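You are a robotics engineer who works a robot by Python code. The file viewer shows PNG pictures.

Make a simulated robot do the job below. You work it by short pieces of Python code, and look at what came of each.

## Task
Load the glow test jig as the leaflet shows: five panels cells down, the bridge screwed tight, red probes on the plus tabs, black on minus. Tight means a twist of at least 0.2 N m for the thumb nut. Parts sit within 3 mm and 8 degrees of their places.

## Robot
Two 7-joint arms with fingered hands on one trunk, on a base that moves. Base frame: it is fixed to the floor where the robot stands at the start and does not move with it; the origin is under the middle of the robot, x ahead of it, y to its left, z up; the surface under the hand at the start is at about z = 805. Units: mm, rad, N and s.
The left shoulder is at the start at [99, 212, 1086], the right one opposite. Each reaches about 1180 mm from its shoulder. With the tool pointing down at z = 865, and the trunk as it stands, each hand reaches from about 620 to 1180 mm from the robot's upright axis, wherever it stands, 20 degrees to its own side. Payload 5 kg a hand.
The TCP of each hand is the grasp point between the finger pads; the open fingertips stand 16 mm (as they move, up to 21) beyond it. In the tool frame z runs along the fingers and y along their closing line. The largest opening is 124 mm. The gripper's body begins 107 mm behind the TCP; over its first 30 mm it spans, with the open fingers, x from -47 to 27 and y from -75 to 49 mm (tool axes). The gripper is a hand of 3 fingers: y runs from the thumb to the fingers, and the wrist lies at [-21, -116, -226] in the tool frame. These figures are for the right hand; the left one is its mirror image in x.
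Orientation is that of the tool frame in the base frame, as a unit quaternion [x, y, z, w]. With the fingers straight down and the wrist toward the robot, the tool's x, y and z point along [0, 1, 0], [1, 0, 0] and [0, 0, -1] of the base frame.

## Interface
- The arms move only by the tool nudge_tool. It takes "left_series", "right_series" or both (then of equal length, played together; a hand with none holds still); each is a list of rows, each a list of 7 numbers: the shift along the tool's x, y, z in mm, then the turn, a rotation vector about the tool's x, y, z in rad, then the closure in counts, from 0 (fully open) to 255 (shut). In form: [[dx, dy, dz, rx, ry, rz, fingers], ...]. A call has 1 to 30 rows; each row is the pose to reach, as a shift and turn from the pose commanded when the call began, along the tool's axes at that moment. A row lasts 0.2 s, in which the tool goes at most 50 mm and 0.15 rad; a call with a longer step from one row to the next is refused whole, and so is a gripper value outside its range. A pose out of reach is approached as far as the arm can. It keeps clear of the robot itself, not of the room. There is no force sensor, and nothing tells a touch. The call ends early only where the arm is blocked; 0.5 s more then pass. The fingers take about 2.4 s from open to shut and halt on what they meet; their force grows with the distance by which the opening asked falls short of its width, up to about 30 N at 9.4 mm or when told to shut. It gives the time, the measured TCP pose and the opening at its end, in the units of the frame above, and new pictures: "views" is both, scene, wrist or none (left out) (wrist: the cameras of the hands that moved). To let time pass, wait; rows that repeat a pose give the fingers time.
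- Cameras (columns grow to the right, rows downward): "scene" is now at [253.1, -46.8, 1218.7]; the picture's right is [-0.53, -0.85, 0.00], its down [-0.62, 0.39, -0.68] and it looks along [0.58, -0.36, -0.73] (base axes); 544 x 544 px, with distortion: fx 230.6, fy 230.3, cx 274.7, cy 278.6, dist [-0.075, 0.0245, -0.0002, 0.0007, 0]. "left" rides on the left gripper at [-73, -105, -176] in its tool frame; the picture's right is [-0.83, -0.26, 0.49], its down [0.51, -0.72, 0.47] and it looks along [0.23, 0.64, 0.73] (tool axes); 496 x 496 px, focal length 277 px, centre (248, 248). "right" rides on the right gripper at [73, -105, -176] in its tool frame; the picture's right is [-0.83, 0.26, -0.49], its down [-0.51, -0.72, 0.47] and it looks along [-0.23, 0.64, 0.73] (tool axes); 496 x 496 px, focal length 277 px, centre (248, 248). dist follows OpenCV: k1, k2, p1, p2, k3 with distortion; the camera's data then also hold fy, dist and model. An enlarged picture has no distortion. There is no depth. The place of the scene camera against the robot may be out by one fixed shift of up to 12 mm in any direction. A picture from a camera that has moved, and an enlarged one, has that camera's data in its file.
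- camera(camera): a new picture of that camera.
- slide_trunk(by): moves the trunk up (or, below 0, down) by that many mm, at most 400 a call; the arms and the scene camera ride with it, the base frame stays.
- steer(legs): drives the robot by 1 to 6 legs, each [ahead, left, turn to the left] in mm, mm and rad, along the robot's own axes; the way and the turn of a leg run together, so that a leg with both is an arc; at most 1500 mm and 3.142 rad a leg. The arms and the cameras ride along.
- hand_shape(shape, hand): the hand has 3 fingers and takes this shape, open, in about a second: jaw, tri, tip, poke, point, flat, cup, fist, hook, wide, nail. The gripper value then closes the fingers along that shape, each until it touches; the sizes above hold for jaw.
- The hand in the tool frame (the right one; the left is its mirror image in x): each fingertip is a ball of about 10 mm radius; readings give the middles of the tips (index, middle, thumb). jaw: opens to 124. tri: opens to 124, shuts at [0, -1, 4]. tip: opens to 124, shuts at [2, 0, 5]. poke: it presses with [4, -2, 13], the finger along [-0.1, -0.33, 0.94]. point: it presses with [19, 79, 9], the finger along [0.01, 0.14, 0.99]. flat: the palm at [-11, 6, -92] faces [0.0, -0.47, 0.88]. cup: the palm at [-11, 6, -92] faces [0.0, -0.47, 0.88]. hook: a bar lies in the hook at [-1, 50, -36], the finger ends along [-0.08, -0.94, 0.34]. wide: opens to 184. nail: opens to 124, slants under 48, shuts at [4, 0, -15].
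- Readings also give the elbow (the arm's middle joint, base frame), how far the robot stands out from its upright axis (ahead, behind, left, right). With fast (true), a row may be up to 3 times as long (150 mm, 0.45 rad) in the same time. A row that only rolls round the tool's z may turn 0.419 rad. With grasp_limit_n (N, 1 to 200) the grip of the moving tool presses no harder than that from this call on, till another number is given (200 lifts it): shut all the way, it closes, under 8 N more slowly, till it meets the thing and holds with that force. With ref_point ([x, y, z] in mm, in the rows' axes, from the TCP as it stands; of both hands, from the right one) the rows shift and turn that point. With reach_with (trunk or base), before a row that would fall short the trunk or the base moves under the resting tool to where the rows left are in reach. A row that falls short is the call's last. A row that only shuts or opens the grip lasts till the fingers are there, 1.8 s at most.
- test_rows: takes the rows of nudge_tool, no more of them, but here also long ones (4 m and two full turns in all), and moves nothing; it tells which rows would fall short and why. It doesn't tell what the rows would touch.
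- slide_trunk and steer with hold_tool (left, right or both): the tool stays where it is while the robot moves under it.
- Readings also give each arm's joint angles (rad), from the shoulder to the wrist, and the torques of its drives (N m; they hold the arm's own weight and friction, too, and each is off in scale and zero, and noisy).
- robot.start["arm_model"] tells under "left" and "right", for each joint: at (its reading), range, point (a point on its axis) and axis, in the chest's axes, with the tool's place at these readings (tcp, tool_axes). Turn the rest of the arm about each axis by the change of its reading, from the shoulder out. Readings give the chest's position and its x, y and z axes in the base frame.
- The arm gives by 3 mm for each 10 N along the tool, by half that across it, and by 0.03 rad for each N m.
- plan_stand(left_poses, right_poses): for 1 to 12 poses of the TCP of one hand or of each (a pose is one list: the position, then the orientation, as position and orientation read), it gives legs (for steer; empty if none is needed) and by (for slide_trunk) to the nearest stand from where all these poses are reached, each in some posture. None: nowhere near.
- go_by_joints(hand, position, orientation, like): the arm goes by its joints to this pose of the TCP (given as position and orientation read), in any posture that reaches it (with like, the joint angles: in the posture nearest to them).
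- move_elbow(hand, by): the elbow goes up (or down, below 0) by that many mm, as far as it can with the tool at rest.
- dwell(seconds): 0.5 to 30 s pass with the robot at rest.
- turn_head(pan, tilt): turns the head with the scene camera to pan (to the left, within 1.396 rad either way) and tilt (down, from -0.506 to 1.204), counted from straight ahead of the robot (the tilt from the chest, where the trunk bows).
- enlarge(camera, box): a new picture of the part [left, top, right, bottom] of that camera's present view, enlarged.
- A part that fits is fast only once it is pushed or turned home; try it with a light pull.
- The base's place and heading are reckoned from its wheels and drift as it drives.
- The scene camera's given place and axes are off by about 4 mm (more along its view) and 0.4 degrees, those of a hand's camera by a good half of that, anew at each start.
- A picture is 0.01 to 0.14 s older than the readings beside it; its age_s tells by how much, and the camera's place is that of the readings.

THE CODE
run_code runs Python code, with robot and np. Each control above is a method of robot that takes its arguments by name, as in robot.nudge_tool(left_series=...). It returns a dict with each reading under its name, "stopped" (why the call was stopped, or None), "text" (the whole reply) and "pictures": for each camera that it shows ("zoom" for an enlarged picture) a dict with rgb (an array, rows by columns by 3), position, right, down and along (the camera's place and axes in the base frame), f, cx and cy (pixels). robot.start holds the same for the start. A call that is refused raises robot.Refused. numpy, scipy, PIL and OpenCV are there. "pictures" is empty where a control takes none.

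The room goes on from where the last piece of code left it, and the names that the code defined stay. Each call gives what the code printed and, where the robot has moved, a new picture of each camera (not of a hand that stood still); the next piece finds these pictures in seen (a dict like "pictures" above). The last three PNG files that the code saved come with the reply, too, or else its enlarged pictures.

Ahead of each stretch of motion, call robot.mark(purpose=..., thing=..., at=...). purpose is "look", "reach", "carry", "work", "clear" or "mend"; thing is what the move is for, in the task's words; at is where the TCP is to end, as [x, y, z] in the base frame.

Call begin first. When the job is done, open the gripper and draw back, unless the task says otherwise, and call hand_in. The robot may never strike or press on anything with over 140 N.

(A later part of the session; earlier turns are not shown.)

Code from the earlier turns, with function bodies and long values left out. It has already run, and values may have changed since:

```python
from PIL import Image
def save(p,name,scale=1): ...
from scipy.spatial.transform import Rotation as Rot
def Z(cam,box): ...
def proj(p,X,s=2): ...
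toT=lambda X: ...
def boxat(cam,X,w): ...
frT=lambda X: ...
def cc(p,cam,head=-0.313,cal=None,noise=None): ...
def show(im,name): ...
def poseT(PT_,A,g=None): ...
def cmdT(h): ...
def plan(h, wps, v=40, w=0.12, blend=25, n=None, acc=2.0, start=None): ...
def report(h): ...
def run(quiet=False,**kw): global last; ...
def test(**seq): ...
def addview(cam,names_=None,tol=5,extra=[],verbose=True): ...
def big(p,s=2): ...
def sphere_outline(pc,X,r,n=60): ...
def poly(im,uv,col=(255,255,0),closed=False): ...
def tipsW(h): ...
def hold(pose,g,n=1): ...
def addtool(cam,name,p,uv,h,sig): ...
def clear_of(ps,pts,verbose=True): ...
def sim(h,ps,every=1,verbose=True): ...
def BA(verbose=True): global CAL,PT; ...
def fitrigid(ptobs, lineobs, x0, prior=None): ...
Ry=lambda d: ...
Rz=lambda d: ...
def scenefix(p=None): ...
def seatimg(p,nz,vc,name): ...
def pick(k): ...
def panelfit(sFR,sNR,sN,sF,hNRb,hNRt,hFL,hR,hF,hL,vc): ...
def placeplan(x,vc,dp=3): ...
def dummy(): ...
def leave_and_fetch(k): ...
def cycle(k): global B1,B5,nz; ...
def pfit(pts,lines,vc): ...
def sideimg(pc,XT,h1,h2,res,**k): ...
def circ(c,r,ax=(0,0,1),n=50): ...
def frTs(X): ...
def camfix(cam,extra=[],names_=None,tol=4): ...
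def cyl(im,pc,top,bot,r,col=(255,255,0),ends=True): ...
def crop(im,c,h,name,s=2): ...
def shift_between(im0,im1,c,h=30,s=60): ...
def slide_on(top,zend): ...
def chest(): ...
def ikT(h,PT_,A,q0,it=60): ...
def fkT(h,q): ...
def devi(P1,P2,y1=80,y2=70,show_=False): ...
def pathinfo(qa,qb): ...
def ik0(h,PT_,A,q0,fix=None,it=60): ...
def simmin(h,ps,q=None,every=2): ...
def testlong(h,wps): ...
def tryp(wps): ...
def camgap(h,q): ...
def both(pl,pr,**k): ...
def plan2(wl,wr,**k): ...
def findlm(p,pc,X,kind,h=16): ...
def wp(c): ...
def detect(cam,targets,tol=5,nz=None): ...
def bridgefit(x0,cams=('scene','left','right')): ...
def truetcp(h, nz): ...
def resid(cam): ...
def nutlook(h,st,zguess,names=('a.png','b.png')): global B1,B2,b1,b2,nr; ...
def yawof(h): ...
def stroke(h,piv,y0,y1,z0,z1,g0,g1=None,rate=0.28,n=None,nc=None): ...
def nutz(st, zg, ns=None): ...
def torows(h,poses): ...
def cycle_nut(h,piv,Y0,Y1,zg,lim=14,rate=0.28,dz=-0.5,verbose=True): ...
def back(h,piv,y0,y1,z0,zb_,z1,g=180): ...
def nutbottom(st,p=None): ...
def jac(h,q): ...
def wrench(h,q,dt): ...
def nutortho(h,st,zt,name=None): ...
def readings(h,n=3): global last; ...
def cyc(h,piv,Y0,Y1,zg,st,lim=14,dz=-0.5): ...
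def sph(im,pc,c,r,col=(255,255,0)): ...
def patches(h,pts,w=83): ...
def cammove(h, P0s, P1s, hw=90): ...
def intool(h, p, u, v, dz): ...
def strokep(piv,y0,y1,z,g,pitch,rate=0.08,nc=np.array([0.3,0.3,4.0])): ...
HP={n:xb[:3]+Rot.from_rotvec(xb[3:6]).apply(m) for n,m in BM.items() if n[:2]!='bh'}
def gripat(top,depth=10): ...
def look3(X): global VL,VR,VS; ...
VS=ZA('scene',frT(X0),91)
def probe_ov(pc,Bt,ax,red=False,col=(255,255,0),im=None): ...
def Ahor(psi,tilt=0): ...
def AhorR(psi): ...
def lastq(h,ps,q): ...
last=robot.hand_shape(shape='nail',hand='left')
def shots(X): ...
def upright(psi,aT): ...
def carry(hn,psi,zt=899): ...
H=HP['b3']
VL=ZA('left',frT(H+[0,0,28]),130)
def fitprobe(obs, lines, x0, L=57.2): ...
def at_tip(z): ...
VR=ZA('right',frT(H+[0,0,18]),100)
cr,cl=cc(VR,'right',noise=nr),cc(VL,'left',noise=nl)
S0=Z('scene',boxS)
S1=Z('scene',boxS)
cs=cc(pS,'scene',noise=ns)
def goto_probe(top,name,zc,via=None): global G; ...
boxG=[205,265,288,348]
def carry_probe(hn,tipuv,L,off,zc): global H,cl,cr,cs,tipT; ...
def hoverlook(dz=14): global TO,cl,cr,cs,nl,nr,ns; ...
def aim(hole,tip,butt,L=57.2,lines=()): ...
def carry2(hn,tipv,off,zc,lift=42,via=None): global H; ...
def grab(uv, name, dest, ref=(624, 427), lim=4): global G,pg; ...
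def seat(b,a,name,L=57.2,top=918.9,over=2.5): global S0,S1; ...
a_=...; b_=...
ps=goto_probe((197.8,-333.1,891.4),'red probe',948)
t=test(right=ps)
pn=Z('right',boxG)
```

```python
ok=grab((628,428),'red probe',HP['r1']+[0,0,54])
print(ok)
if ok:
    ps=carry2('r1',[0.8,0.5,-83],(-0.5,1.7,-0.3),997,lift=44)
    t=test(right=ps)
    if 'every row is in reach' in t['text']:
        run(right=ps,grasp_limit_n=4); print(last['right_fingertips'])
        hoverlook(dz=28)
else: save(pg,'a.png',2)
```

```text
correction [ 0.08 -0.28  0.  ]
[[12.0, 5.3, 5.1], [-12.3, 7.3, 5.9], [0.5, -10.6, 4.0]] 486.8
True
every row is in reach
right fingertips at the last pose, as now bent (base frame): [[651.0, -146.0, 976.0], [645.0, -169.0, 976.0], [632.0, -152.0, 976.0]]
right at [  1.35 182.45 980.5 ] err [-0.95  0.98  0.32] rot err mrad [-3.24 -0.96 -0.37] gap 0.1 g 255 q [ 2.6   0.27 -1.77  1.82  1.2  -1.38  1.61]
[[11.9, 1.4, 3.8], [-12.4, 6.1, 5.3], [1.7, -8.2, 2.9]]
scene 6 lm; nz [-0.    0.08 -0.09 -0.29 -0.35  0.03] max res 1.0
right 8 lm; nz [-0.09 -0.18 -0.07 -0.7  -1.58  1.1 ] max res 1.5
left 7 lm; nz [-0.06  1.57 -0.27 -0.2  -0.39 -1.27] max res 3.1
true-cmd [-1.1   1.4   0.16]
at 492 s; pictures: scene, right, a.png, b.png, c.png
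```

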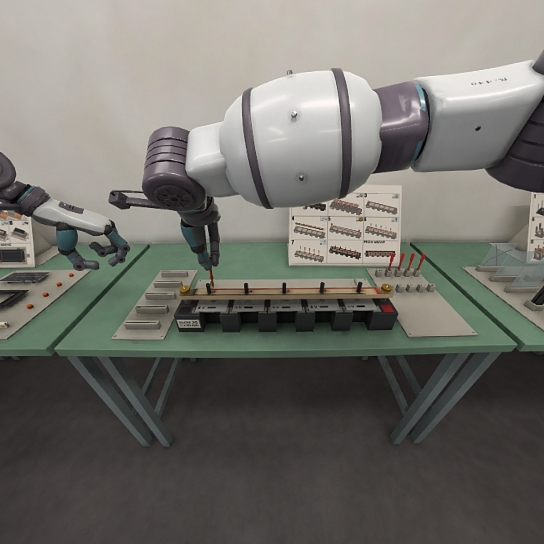

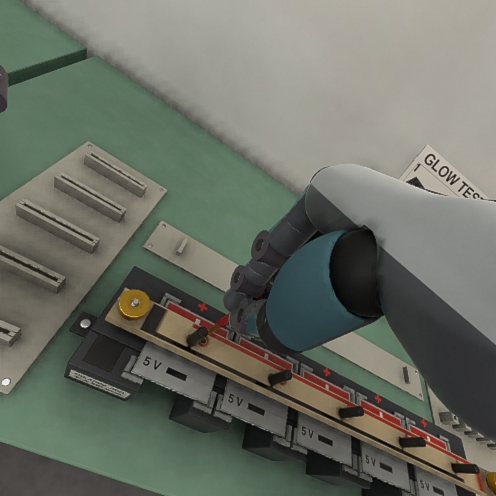

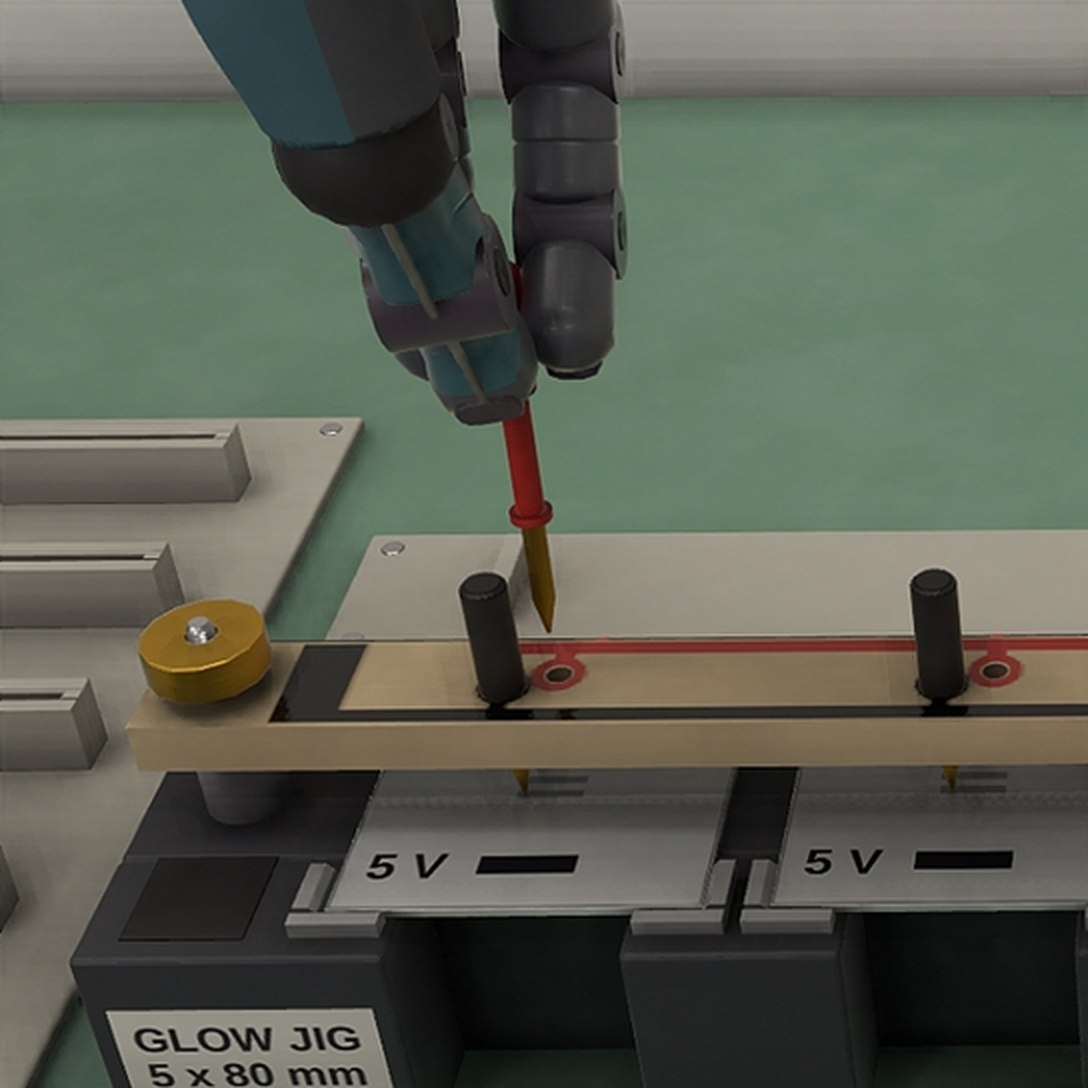

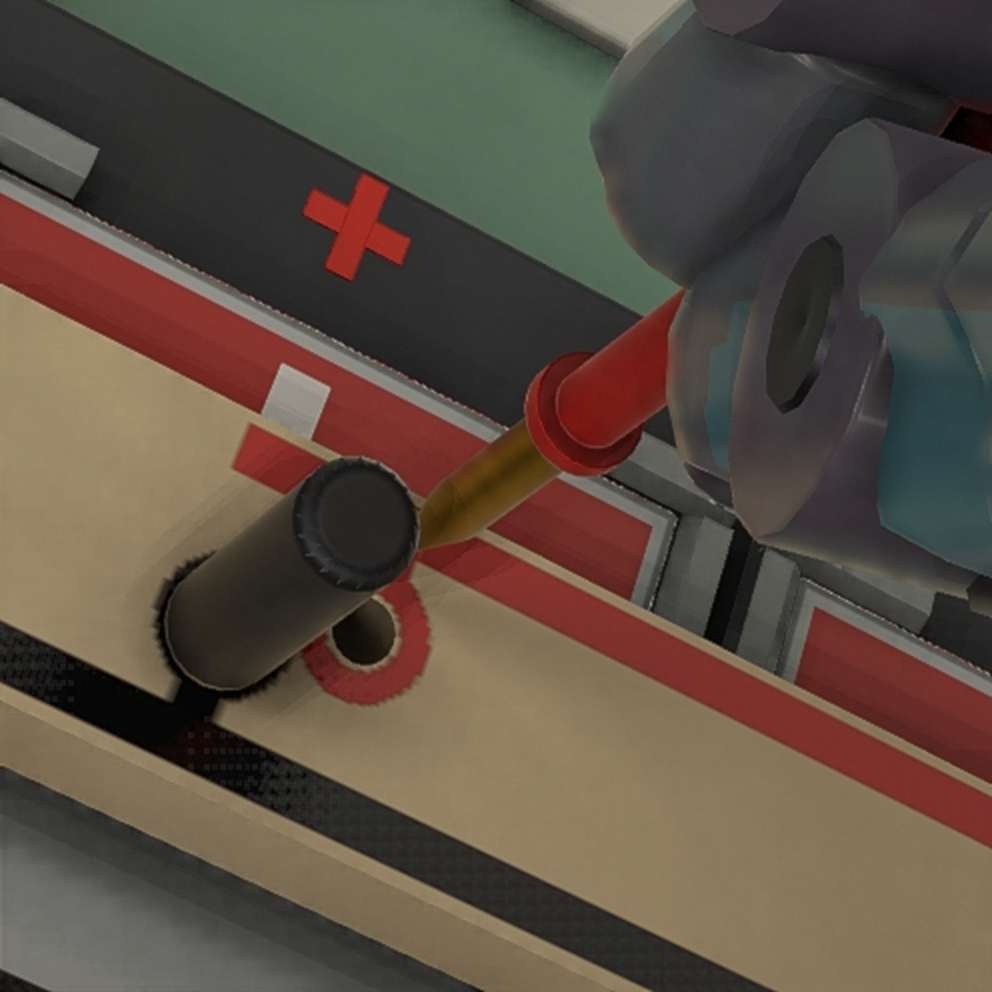

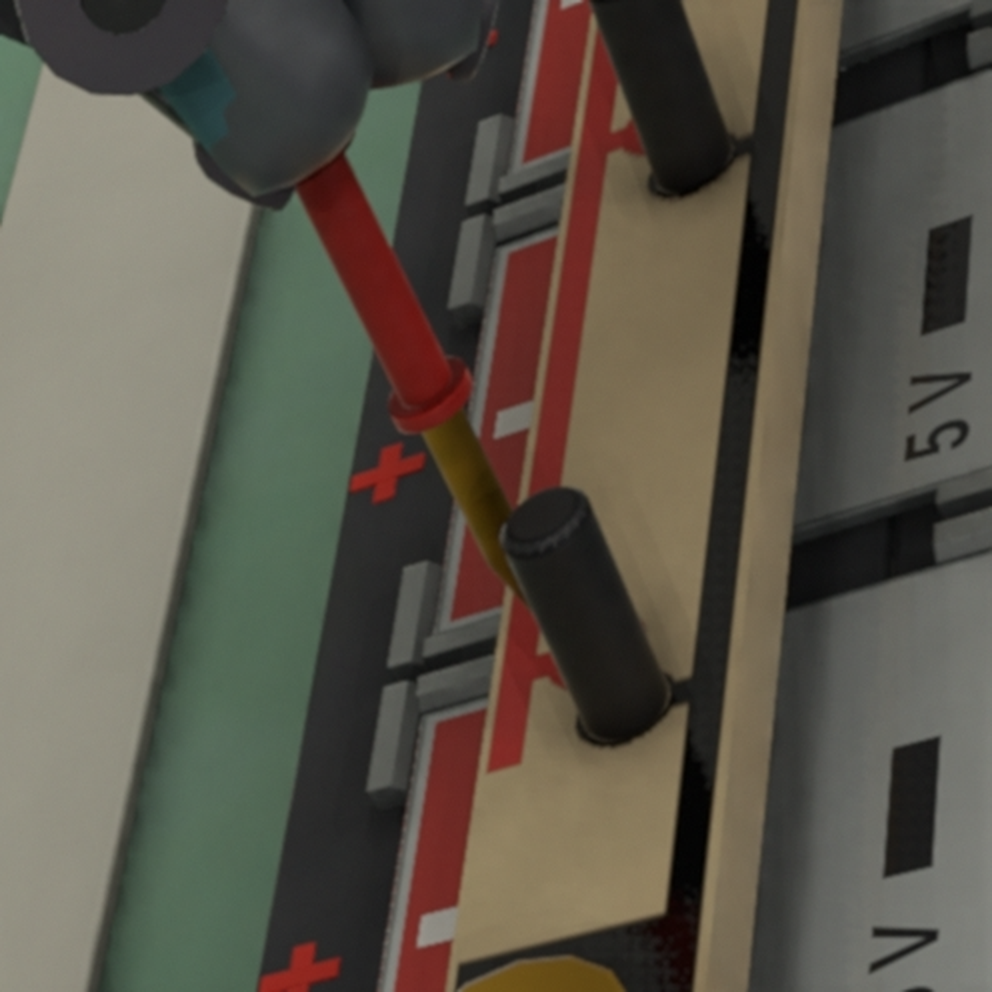

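```python
def aimr(hole,pts,lines=(),btop=None,L=87.8,hn='b1'):
    cams={'s':cs,'r':cr,'l':cl};sh={k:(proj(cams[k],frT(H))-np.array(hole[k]) if k in hole else np.zeros(2)) for k in cams}
    for k,v in (btop or {}).items():
        d=proj(cams[k],frT(HP[hn]+[0,0,28]))-np.array(v);print('black top shift',k,d.round(1))
        if k not in hole: sh[k]=d
    print('shifts',{k:v.round(1) for k,v in sh.items()})
    obs=[(cams[k],*(np.array([u,v])+sh[k]),s) for k,u,v,s in pts]
    b,a=fitprobe(obs,[(cams[k],*(np.array([u,v])+sh[k])) for k,u,v in lines],H+[0,0,L+6],L);print('tip - hole',(b+L*a-H).round(2))
    Pc,Ac=cmdT('right');print('butt in tool',(Ac.T@(b-Pc-TO)).round(2),'axis in tool',(Ac.T@a).round(3));return b,a
b_,a_=aimr(dict(s=(557,673),r=(363,632)),[('s',549,632,87.8),('s',531,515,57.6),('r',584,413,57.6),('l',430,396,57.6)],lines=[('s',516,420),('r',452,512),('r',660,348),('l',322,180),('l',490,520)],btop=dict(l=(543,518),r=(362,515),s=(483,584)))
pz=Z('right',boxG);save(pz,'a.png',2)
```

```text
black top shift l [-2.1 -5.2]
black top shift r [6.6 2.7]
black top shift s [ 1.  -0.8]
shifts {'s': array([4.3, 1.4]), 'r': array([ 5.7, -1.8]), 'l': array([-2.1, -5.2])}
butt [  9.68 184.07 987.7 ] tip [  6.44 185.13 899.96] lean deg [-2.12  0.69] res [-1.4 -2.9 -2.6 -3.6 -1.1  0.1 -0.8  3.2 -2.5  1.7  4.4 -1.8 -0.5]
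tip - hole [3.84 1.46 9.08]
butt in tool [ 1.2   8.92 -6.82] axis in tool [ 0.01 -0.1   0.99]
at 492 s; pictures: a.png
```

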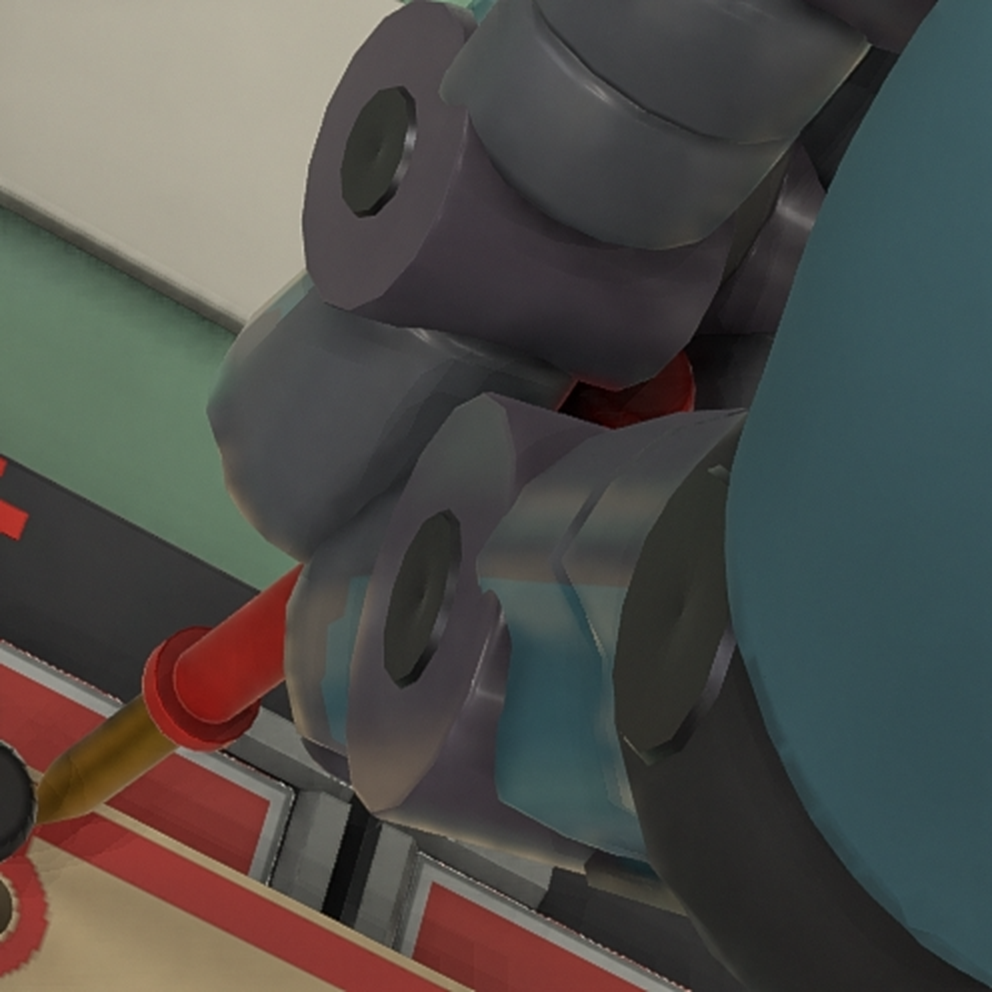

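```python
for sc in (56.6,57.6,58.6):
    b_,a_=aimr(dict(s=(557,673),r=(363,632)),[('s',549,632,87.8),('r',411,550,87.8),('s',531,515,sc),('r',584,413,sc),('l',430,396,sc)],lines=[('s',516,420),('r',452,512),('r',660,348),('l',322,180),('l',490,520)],btop=dict(l=(543,518)))
def cropz(pc,c,w=110,k=5):
    im=Image.fromarray(pc['rgb']);c=np.array(c)/2
    return np.array(im.crop((int(c[0]-w/2),int(c[1]-w/2),int(c[0]+w/2),int(c[1]+w/2))).resize((w*k,w*k),Image.LANCZOS))
show(np.hstack([cropz(VS,(540,590)),cropz(VR,(420,560)),cropz(VL,(500,520))]),'a.png')
```

```text
black top shift l [-2.1 -5.2]
shifts {'s': array([4.3, 1.4]), 'r': array([ 5.7, -1.8]), 'l': array([-2.1, -5.2])}
butt [  9.1  184.7  986.83] tip [  6.75 184.78 899.06] lean deg [-1.54  0.05] res [ 1.2 -0.4 -2.1 -0.3 -2.6 -4.2 -0.1 -0.7 -1.4  2.3 -3.9  3.   3.6 -0.5 -1.5]
tip - hole [4.15 1.1  8.18]
butt in tool [ 1.82  8.29 -5.99] axis in tool [ 0.   -0.09  1.  ]
black top shift l [-2.1 -5.2]
shifts {'s': array([4.3, 1.4]), 'r': array([ 5.7, -1.8]), 'l': array([-2.1, -5.2])}
butt [  9.66 184.3  987.7 ] tip [  6.44 184.98 899.96] lean deg [-2.1   0.45] res [-0.7 -2.9 -1.1 -1.3 -2.5 -3.6 -0.9  0.3 -0.7  3.  -2.9  3.   4.1 -2.1 -0.1]
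tip - hole [3.84 1.31 9.08]
butt in tool [ 1.42  8.89 -6.82] axis in tool [ 0.01 -0.1   0.99]
black top shift l [-2.1 -5.2]
shifts {'s': array([4.3, 1.4]), 'r': array([ 5.7, -1.8]), 'l': array([-2.1, -5.2])}
butt [ 10.24 183.87 988.55] tip [  6.13 185.19 900.86] lean deg [-2.69  0.86] res [-2.6 -5.4  0.1 -2.3 -2.5 -3.1 -1.7  1.4  0.1  3.7 -1.8  3.   4.6 -3.6  1.3]
tip - hole [3.53 1.51 9.98]
butt in tool [ 0.99  9.53 -7.64] axis in tool [ 0.01 -0.11  0.99]
at 492 s; pictures: a.png
```

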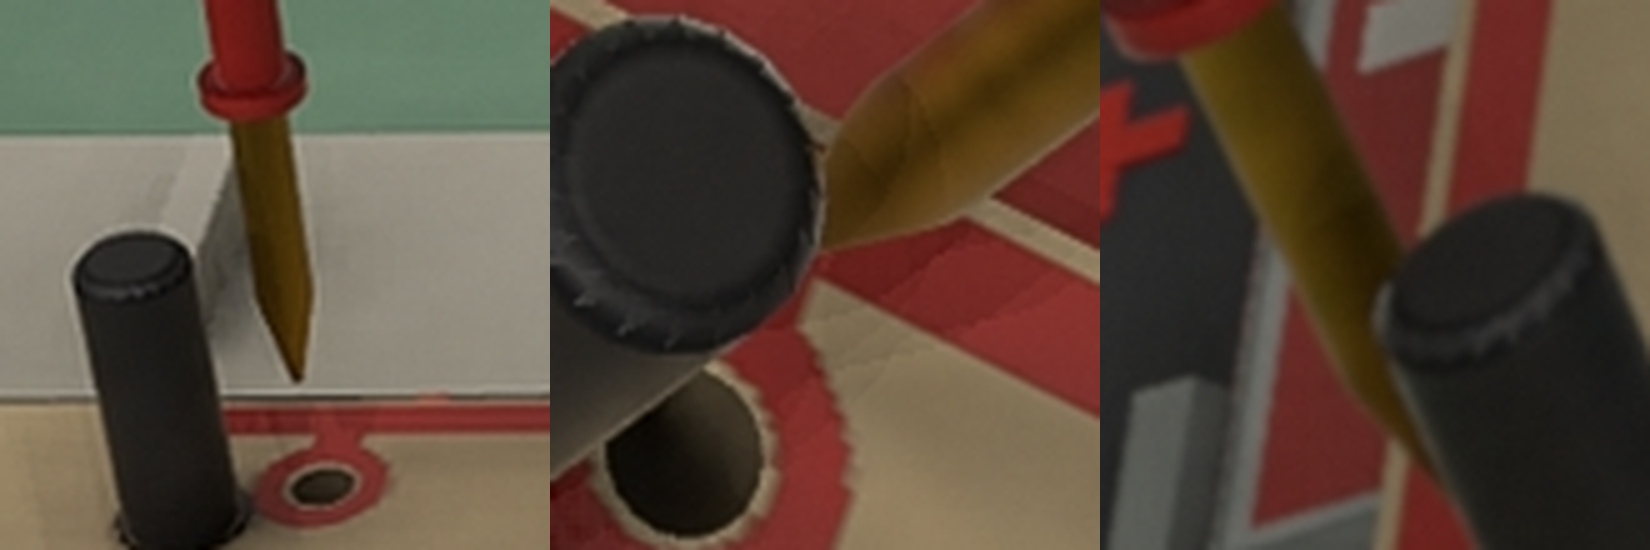

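```python
b_,a_=aimr(dict(s=(557,673),r=(363,632)),[('s',549,632,87.8),('r',411,550,87.8),('s',531,515,57.1),('r',584,413,57.1),('l',430,396,57.1)],lines=[('s',516,420),('r',452,512),('r',660,348),('l',322,180),('l',490,520)],btop=dict(l=(543,518)))
def seatplan(b,a,L):
    Pc,Ac=cmdT('right');tip=b+L*a;Rc=np.eye(3)
    if np.degrees(np.arccos(-a[2]))>1.2: Rc=Rot.align_vectors([[0,0,-1]],[a])[0].as_matrix()
    A1=Rc@Ac;off=Rc@(Pc+TO-tip)-TO
    return (lambda z: np.array([H[0],H[1],z])+off),A1,tip
at_,A1_,tip_=seatplan(b_,a_,87.8)
robot.mark(purpose='carry',thing='red probe',at=list(frT(at_(859.2))))
run(right=plan('right',[poseT(at_(H[2]+3),A1_,255)+(4,),poseT(at_(H[2]-3),A1_,255)+(4,),poseT(at_(H[2]-7),A1_,255)+(4,)],acc=1.5,w=0.035),grasp_limit_n=4)
print(last['right_fingertips'])
TO0=TO.copy();hoverlook(dz=22)
```

```text
black top shift l [-2.1 -5.2]
shifts {'s': array([4.3, 1.4]), 'r': array([ 5.7, -1.8]), 'l': array([-2.1, -5.2])}
butt [  9.38 184.5  987.26] tip [  6.59 184.88 899.51] lean deg [-1.82  0.25] res [ 0.3 -1.6 -1.6 -0.8 -2.5 -3.9 -0.5 -0.2 -1.1  2.7 -3.4  3.   3.9 -1.3 -0.8]
tip - hole [3.99 1.2  8.63]
butt in tool [ 1.62  8.59 -6.41] axis in tool [ 0.   -0.09  1.  ]
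right at [ -4.77 181.24 964.9 ] err [-0.51  0.62  0.55] rot err mrad [2.13 5.11 0.87] gap 0.1 g 255 q [ 2.59  0.27 -1.8   1.85  1.15 -1.37  1.67]
[[11.9, 1.4, 3.8], [-12.4, 6.1, 5.3], [1.7, -8.2, 2.9]]
scene 6 lm; nz [-0.03  0.08  0.02 -0.25 -0.42 -0.04] max res 0.7
right 9 lm; nz [ 0.1  -1.23  0.32 -1.72  0.16  0.55] max res 2.5
left 7 lm; nz [-0.18  1.57 -0.27 -0.07 -0.46 -1.26] max res 3.1
true-cmd [0.27 0.92 0.91]
at 494 s; pictures: scene, right, a.png, b.png, c.png
```

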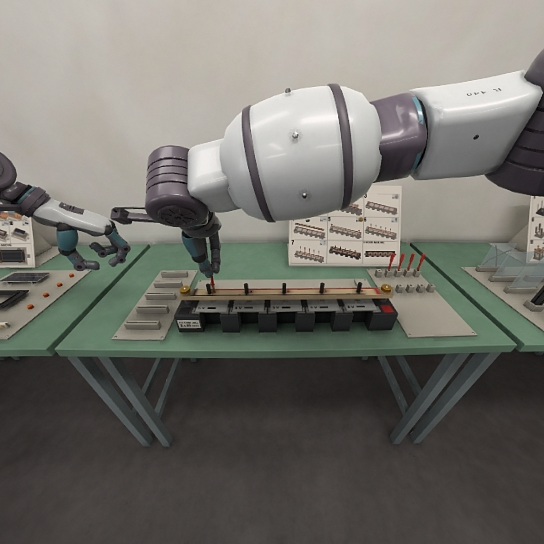

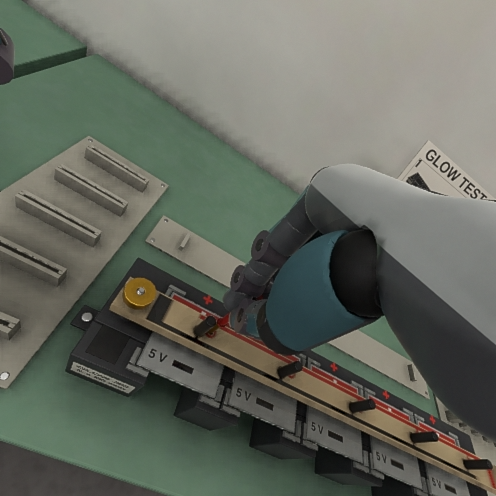

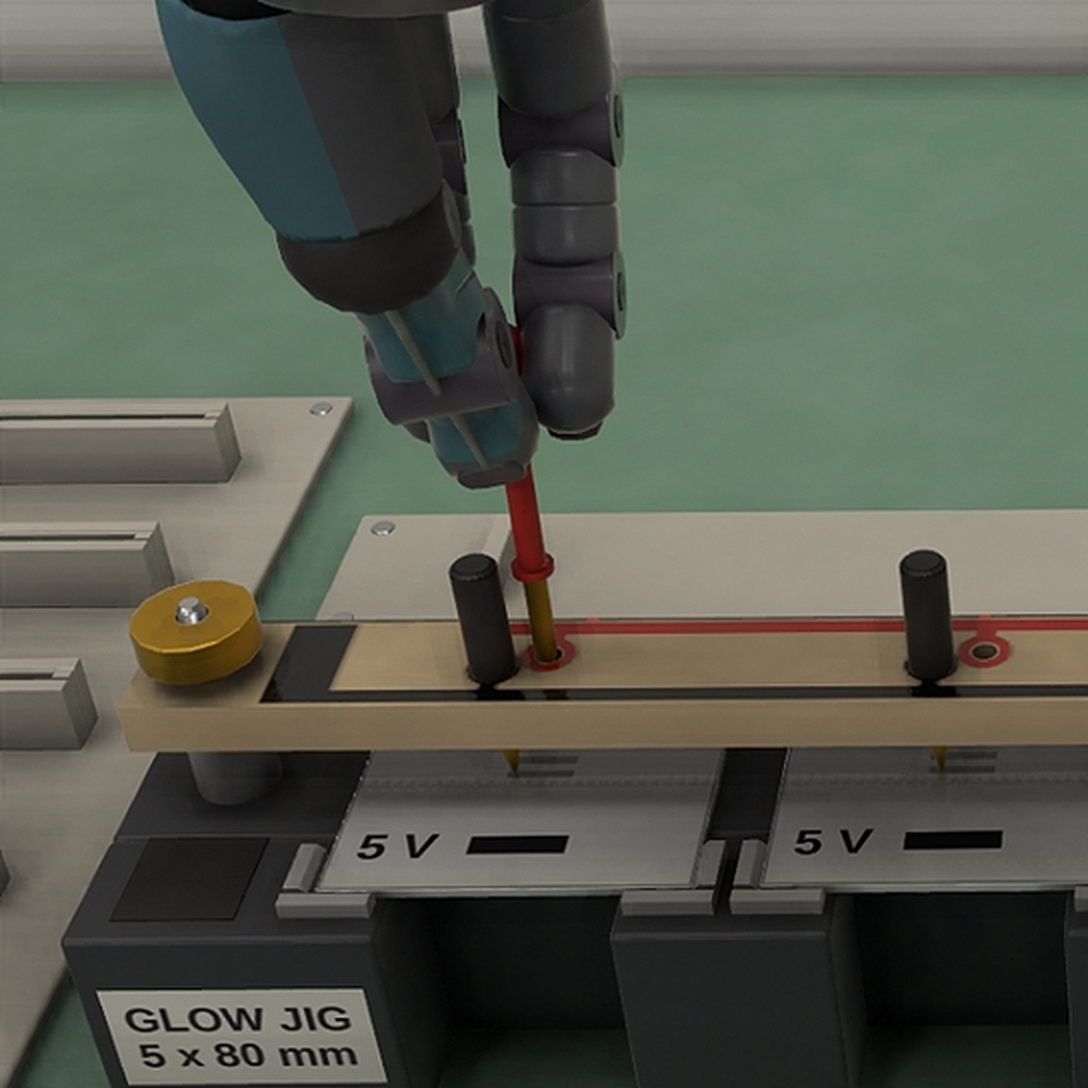

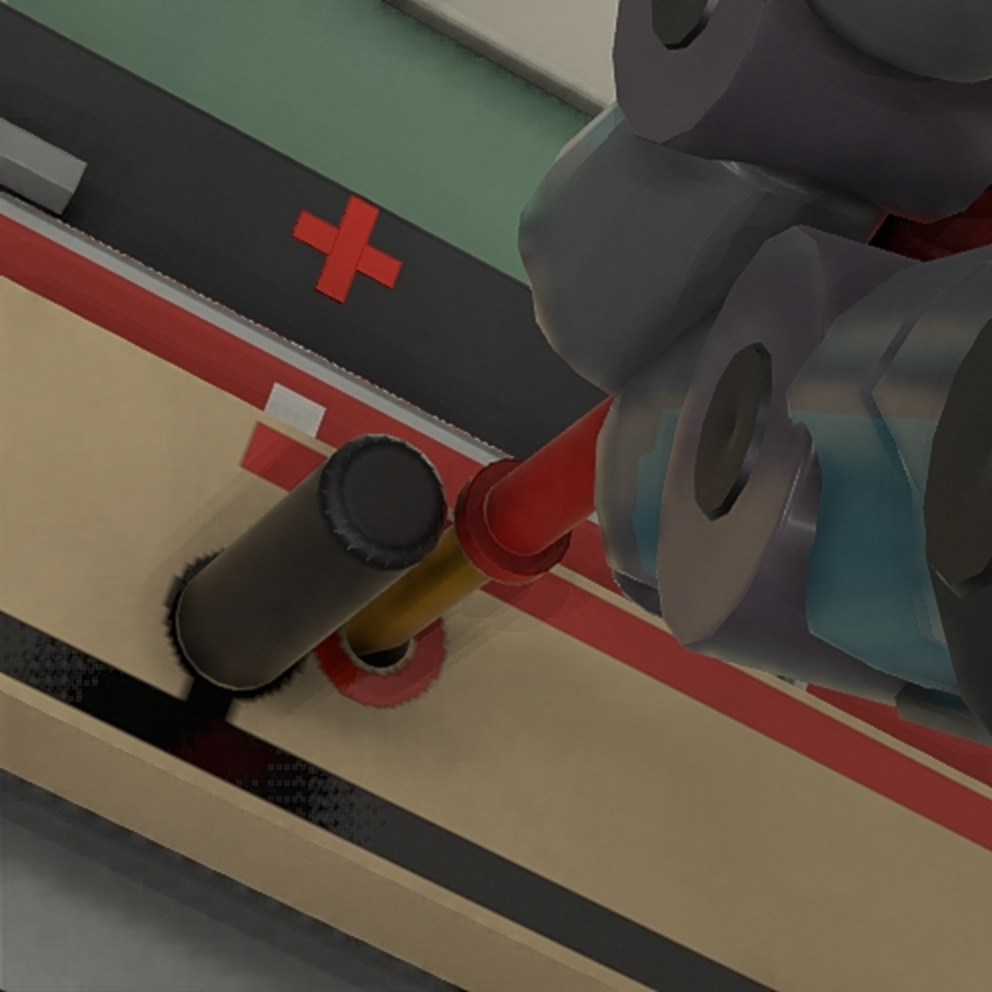

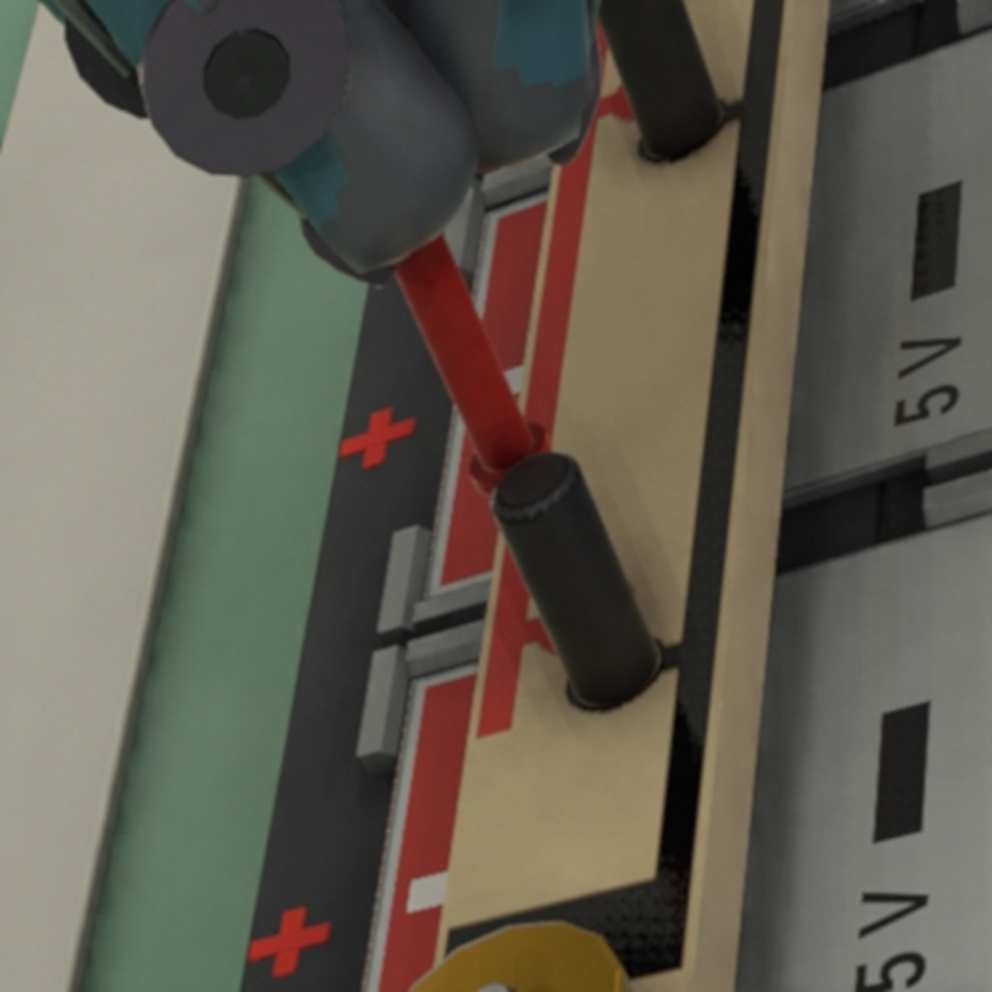

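```python
def home(at,A1,name,zt=859.2,over=2.5,d=(0,0,0),dzl=40):
    global S0,S1
    d=np.array(d,float)
    ps=plan('right',[poseT(at(zt+5)+d,A1,255)+(6,),poseT(at(zt)+d,A1,255)+(3,)],acc=1.5,w=0.035)
    if not run(right=ps,grasp_limit_n=4): return
    print(last['right_fingertips']);nr=camfix('right');e0=truetcp('right',nr)-cmdT('right')[0]-TO;print('give at the push',e0.round(2))
    bx=boxat('scene',frT(H+[0,0,-20]),91);S0=Z('scene',bx)
    robot.mark(purpose='work',thing=name,at=list(frT(at(zt+over+2.5)+d)))
    run(right=plan('right',[poseT(at(zt+over+2.5)+d,A1,255)],v=3,acc=1),grasp_limit_n=4,quiet=True)
    nr=camfix('right');e1=truetcp('right',nr)-cmdT('right')[0]-TO;print('give at the pull',e1.round(2),last['right_fingertips'])
    S1=Z('scene',bx);c=proj(cc(S0,'scene'),frT(H+[0,0,-25]),1).astype(int)
    show(np.array(Image.fromarray(np.hstack([S['rgb'][c[1]-180:c[1]+30,c[0]-60:c[0]+60] for S in(S0,S1)])).resize((1200,1050),Image.LANCZOS)),'a.png')
    look3(H+[0,0,22]);save(VR,'b.png',2);save(VL,'c.png',2)
home(at_,A1_,'red probe',zt=858.7,d=(-0.6,0,0))
```

```text
right at [ -6.08 180.4  939.2 ] err [-1.22 -0.22  0.03] rot err mrad [2.13 5.11 0.87] gap 0.1 g 255 q [ 2.56  0.27 -1.81  1.87  1.11 -1.37  1.69]
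[[11.9, 1.4, 3.8], [-13.0, 4.6, 4.9], [1.3, -8.3, 3.2]]
right 9 lm; nz [ 0.36 -0.41 -0.75  0.13 -1.14  0.56] max res 1.6
give at the push [-1.69 -0.82 -0.1 ]
right 9 lm; nz [-0.05 -1.34 -0.17 -0.16 -0.93 -0.15] max res 2.7
give at the pull [-0.36  2.42 -0.99] [[11.9, 1.4, 3.8], [-13.0, 4.6, 4.9], [1.3, -8.3, 3.2]]
at 496 s; pictures: scene, right, a.png, b.png, c.png
```

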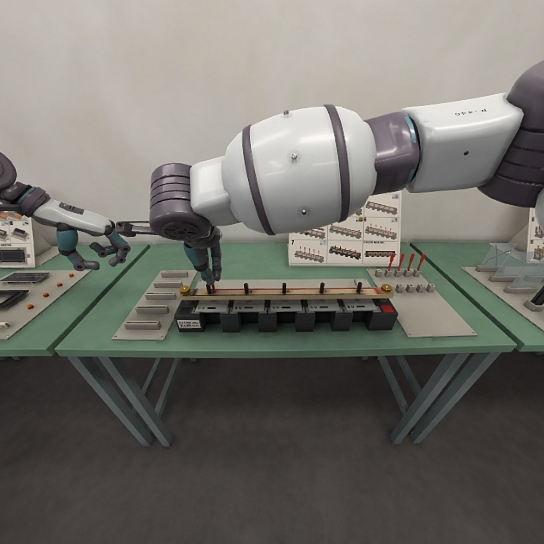

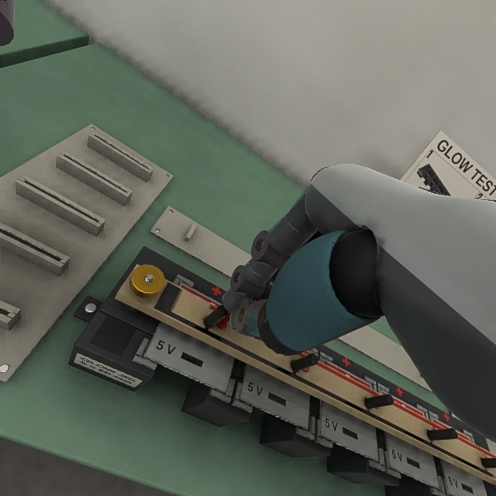

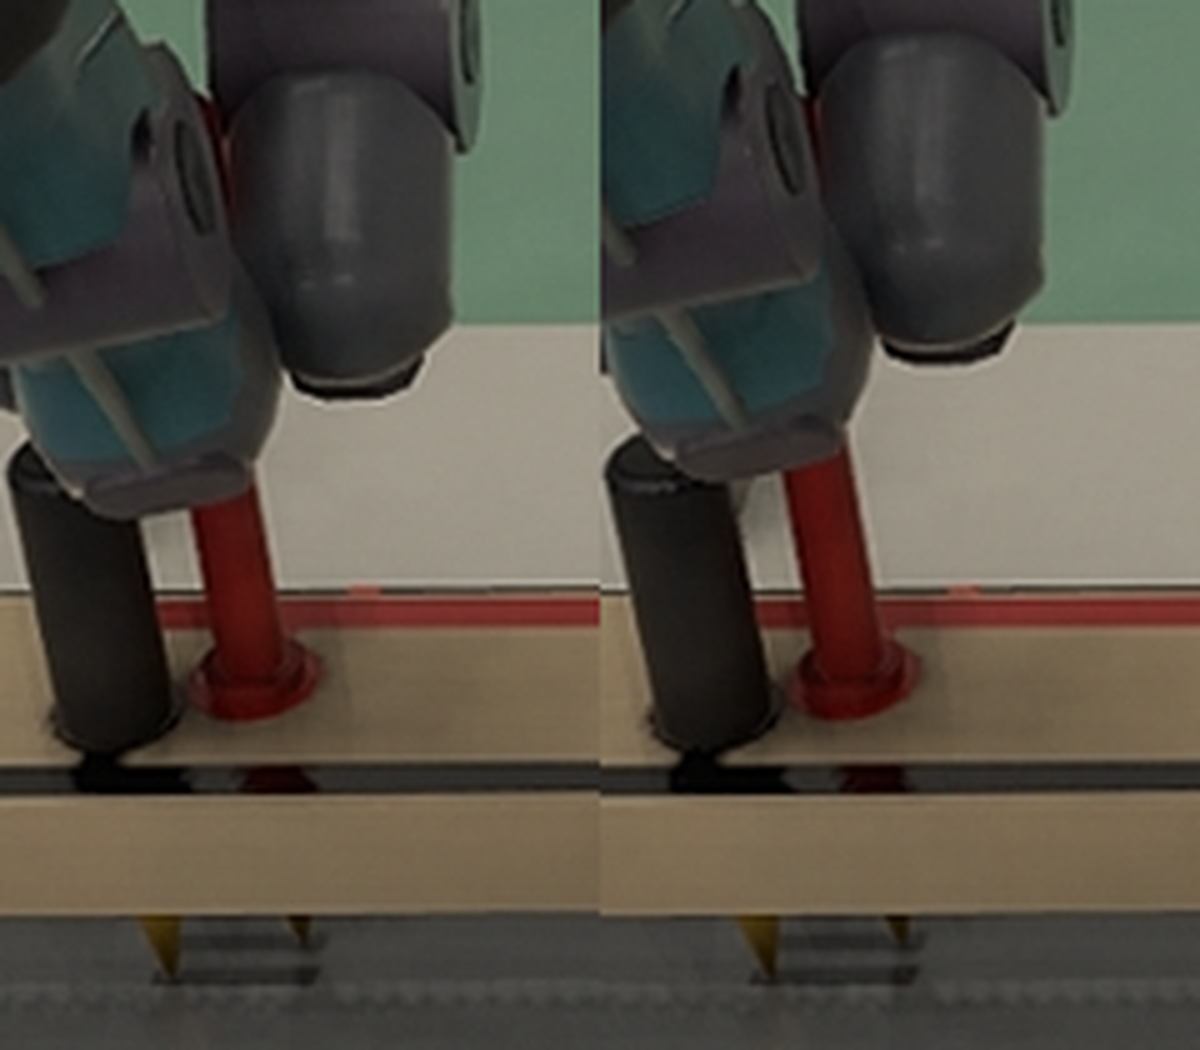

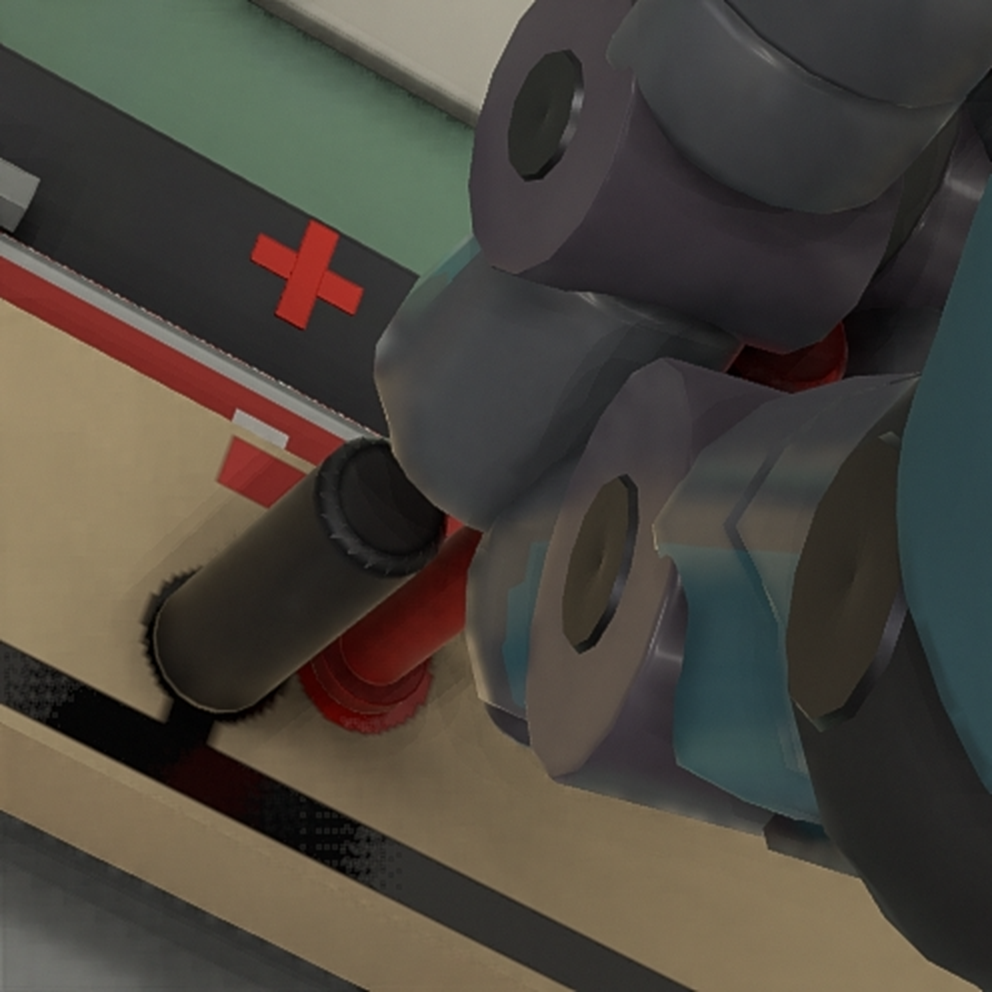

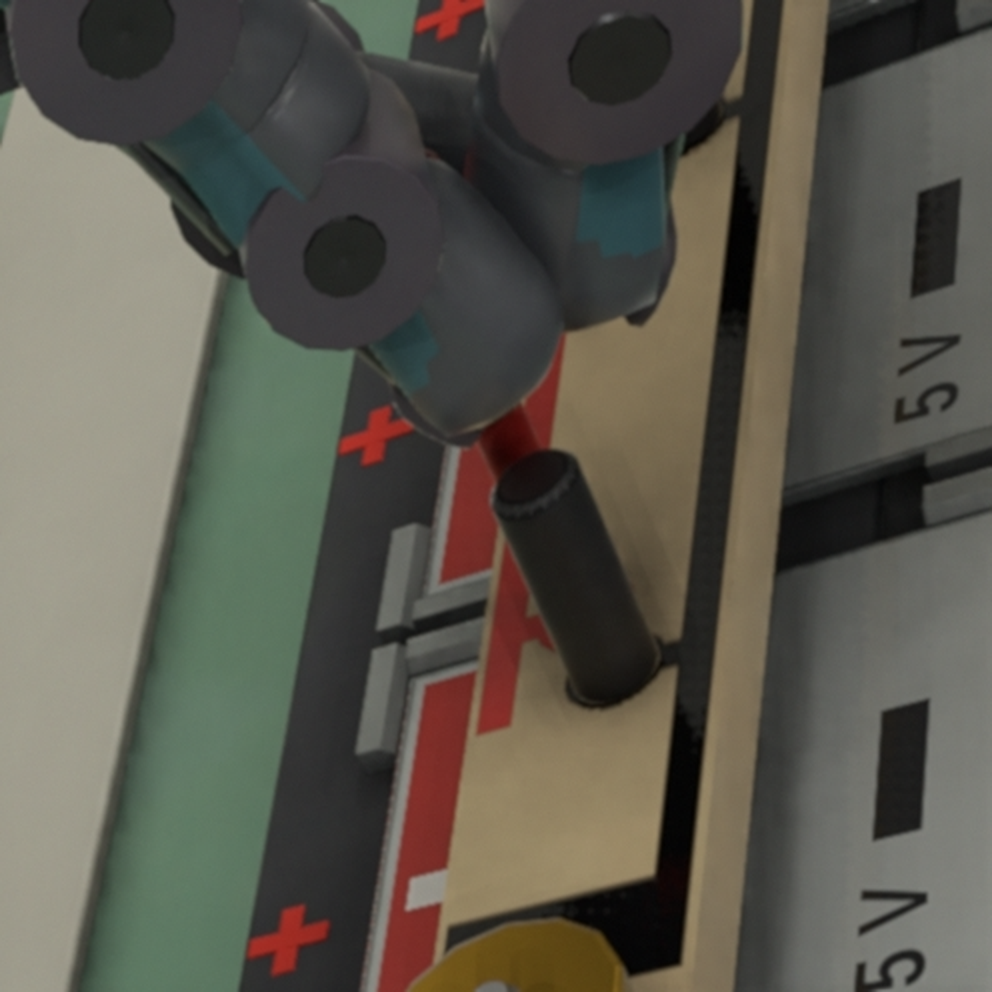

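```python
pg1=pg
ps=goto_probe((201.4,-367.7,891.4),'red probe',980)
t=test(right=ps)
if 'every row is in reach' in t['text']:
    run(right=ps,grasp_limit_n=4)
pn=Z('right',boxG); save(pn,'a.png',2); save(pg1,'b.png',1)
save(Z('scene',boxat('scene',frT(HP['r1']+[0,0,10]),91)),'c.png',2)
```

```text
every row is in reach
right fingertips at the last pose, as now bent (base frame): [[688.0, -735.0, 882.0], [681.0, -758.0, 882.0], [640.0, -732.0, 881.0]]
right at [ 199.41 -367.7   884.4 ] err [ 0.45  1.   -1.04] rot err mrad [-2.06  0.66 -0.33] gap 28.1 g 200 q [ 2.42  0.95 -1.89  1.43  1.33 -0.84  0.61]
at 503 s; pictures: scene, right, a.png, b.png, c.png
```

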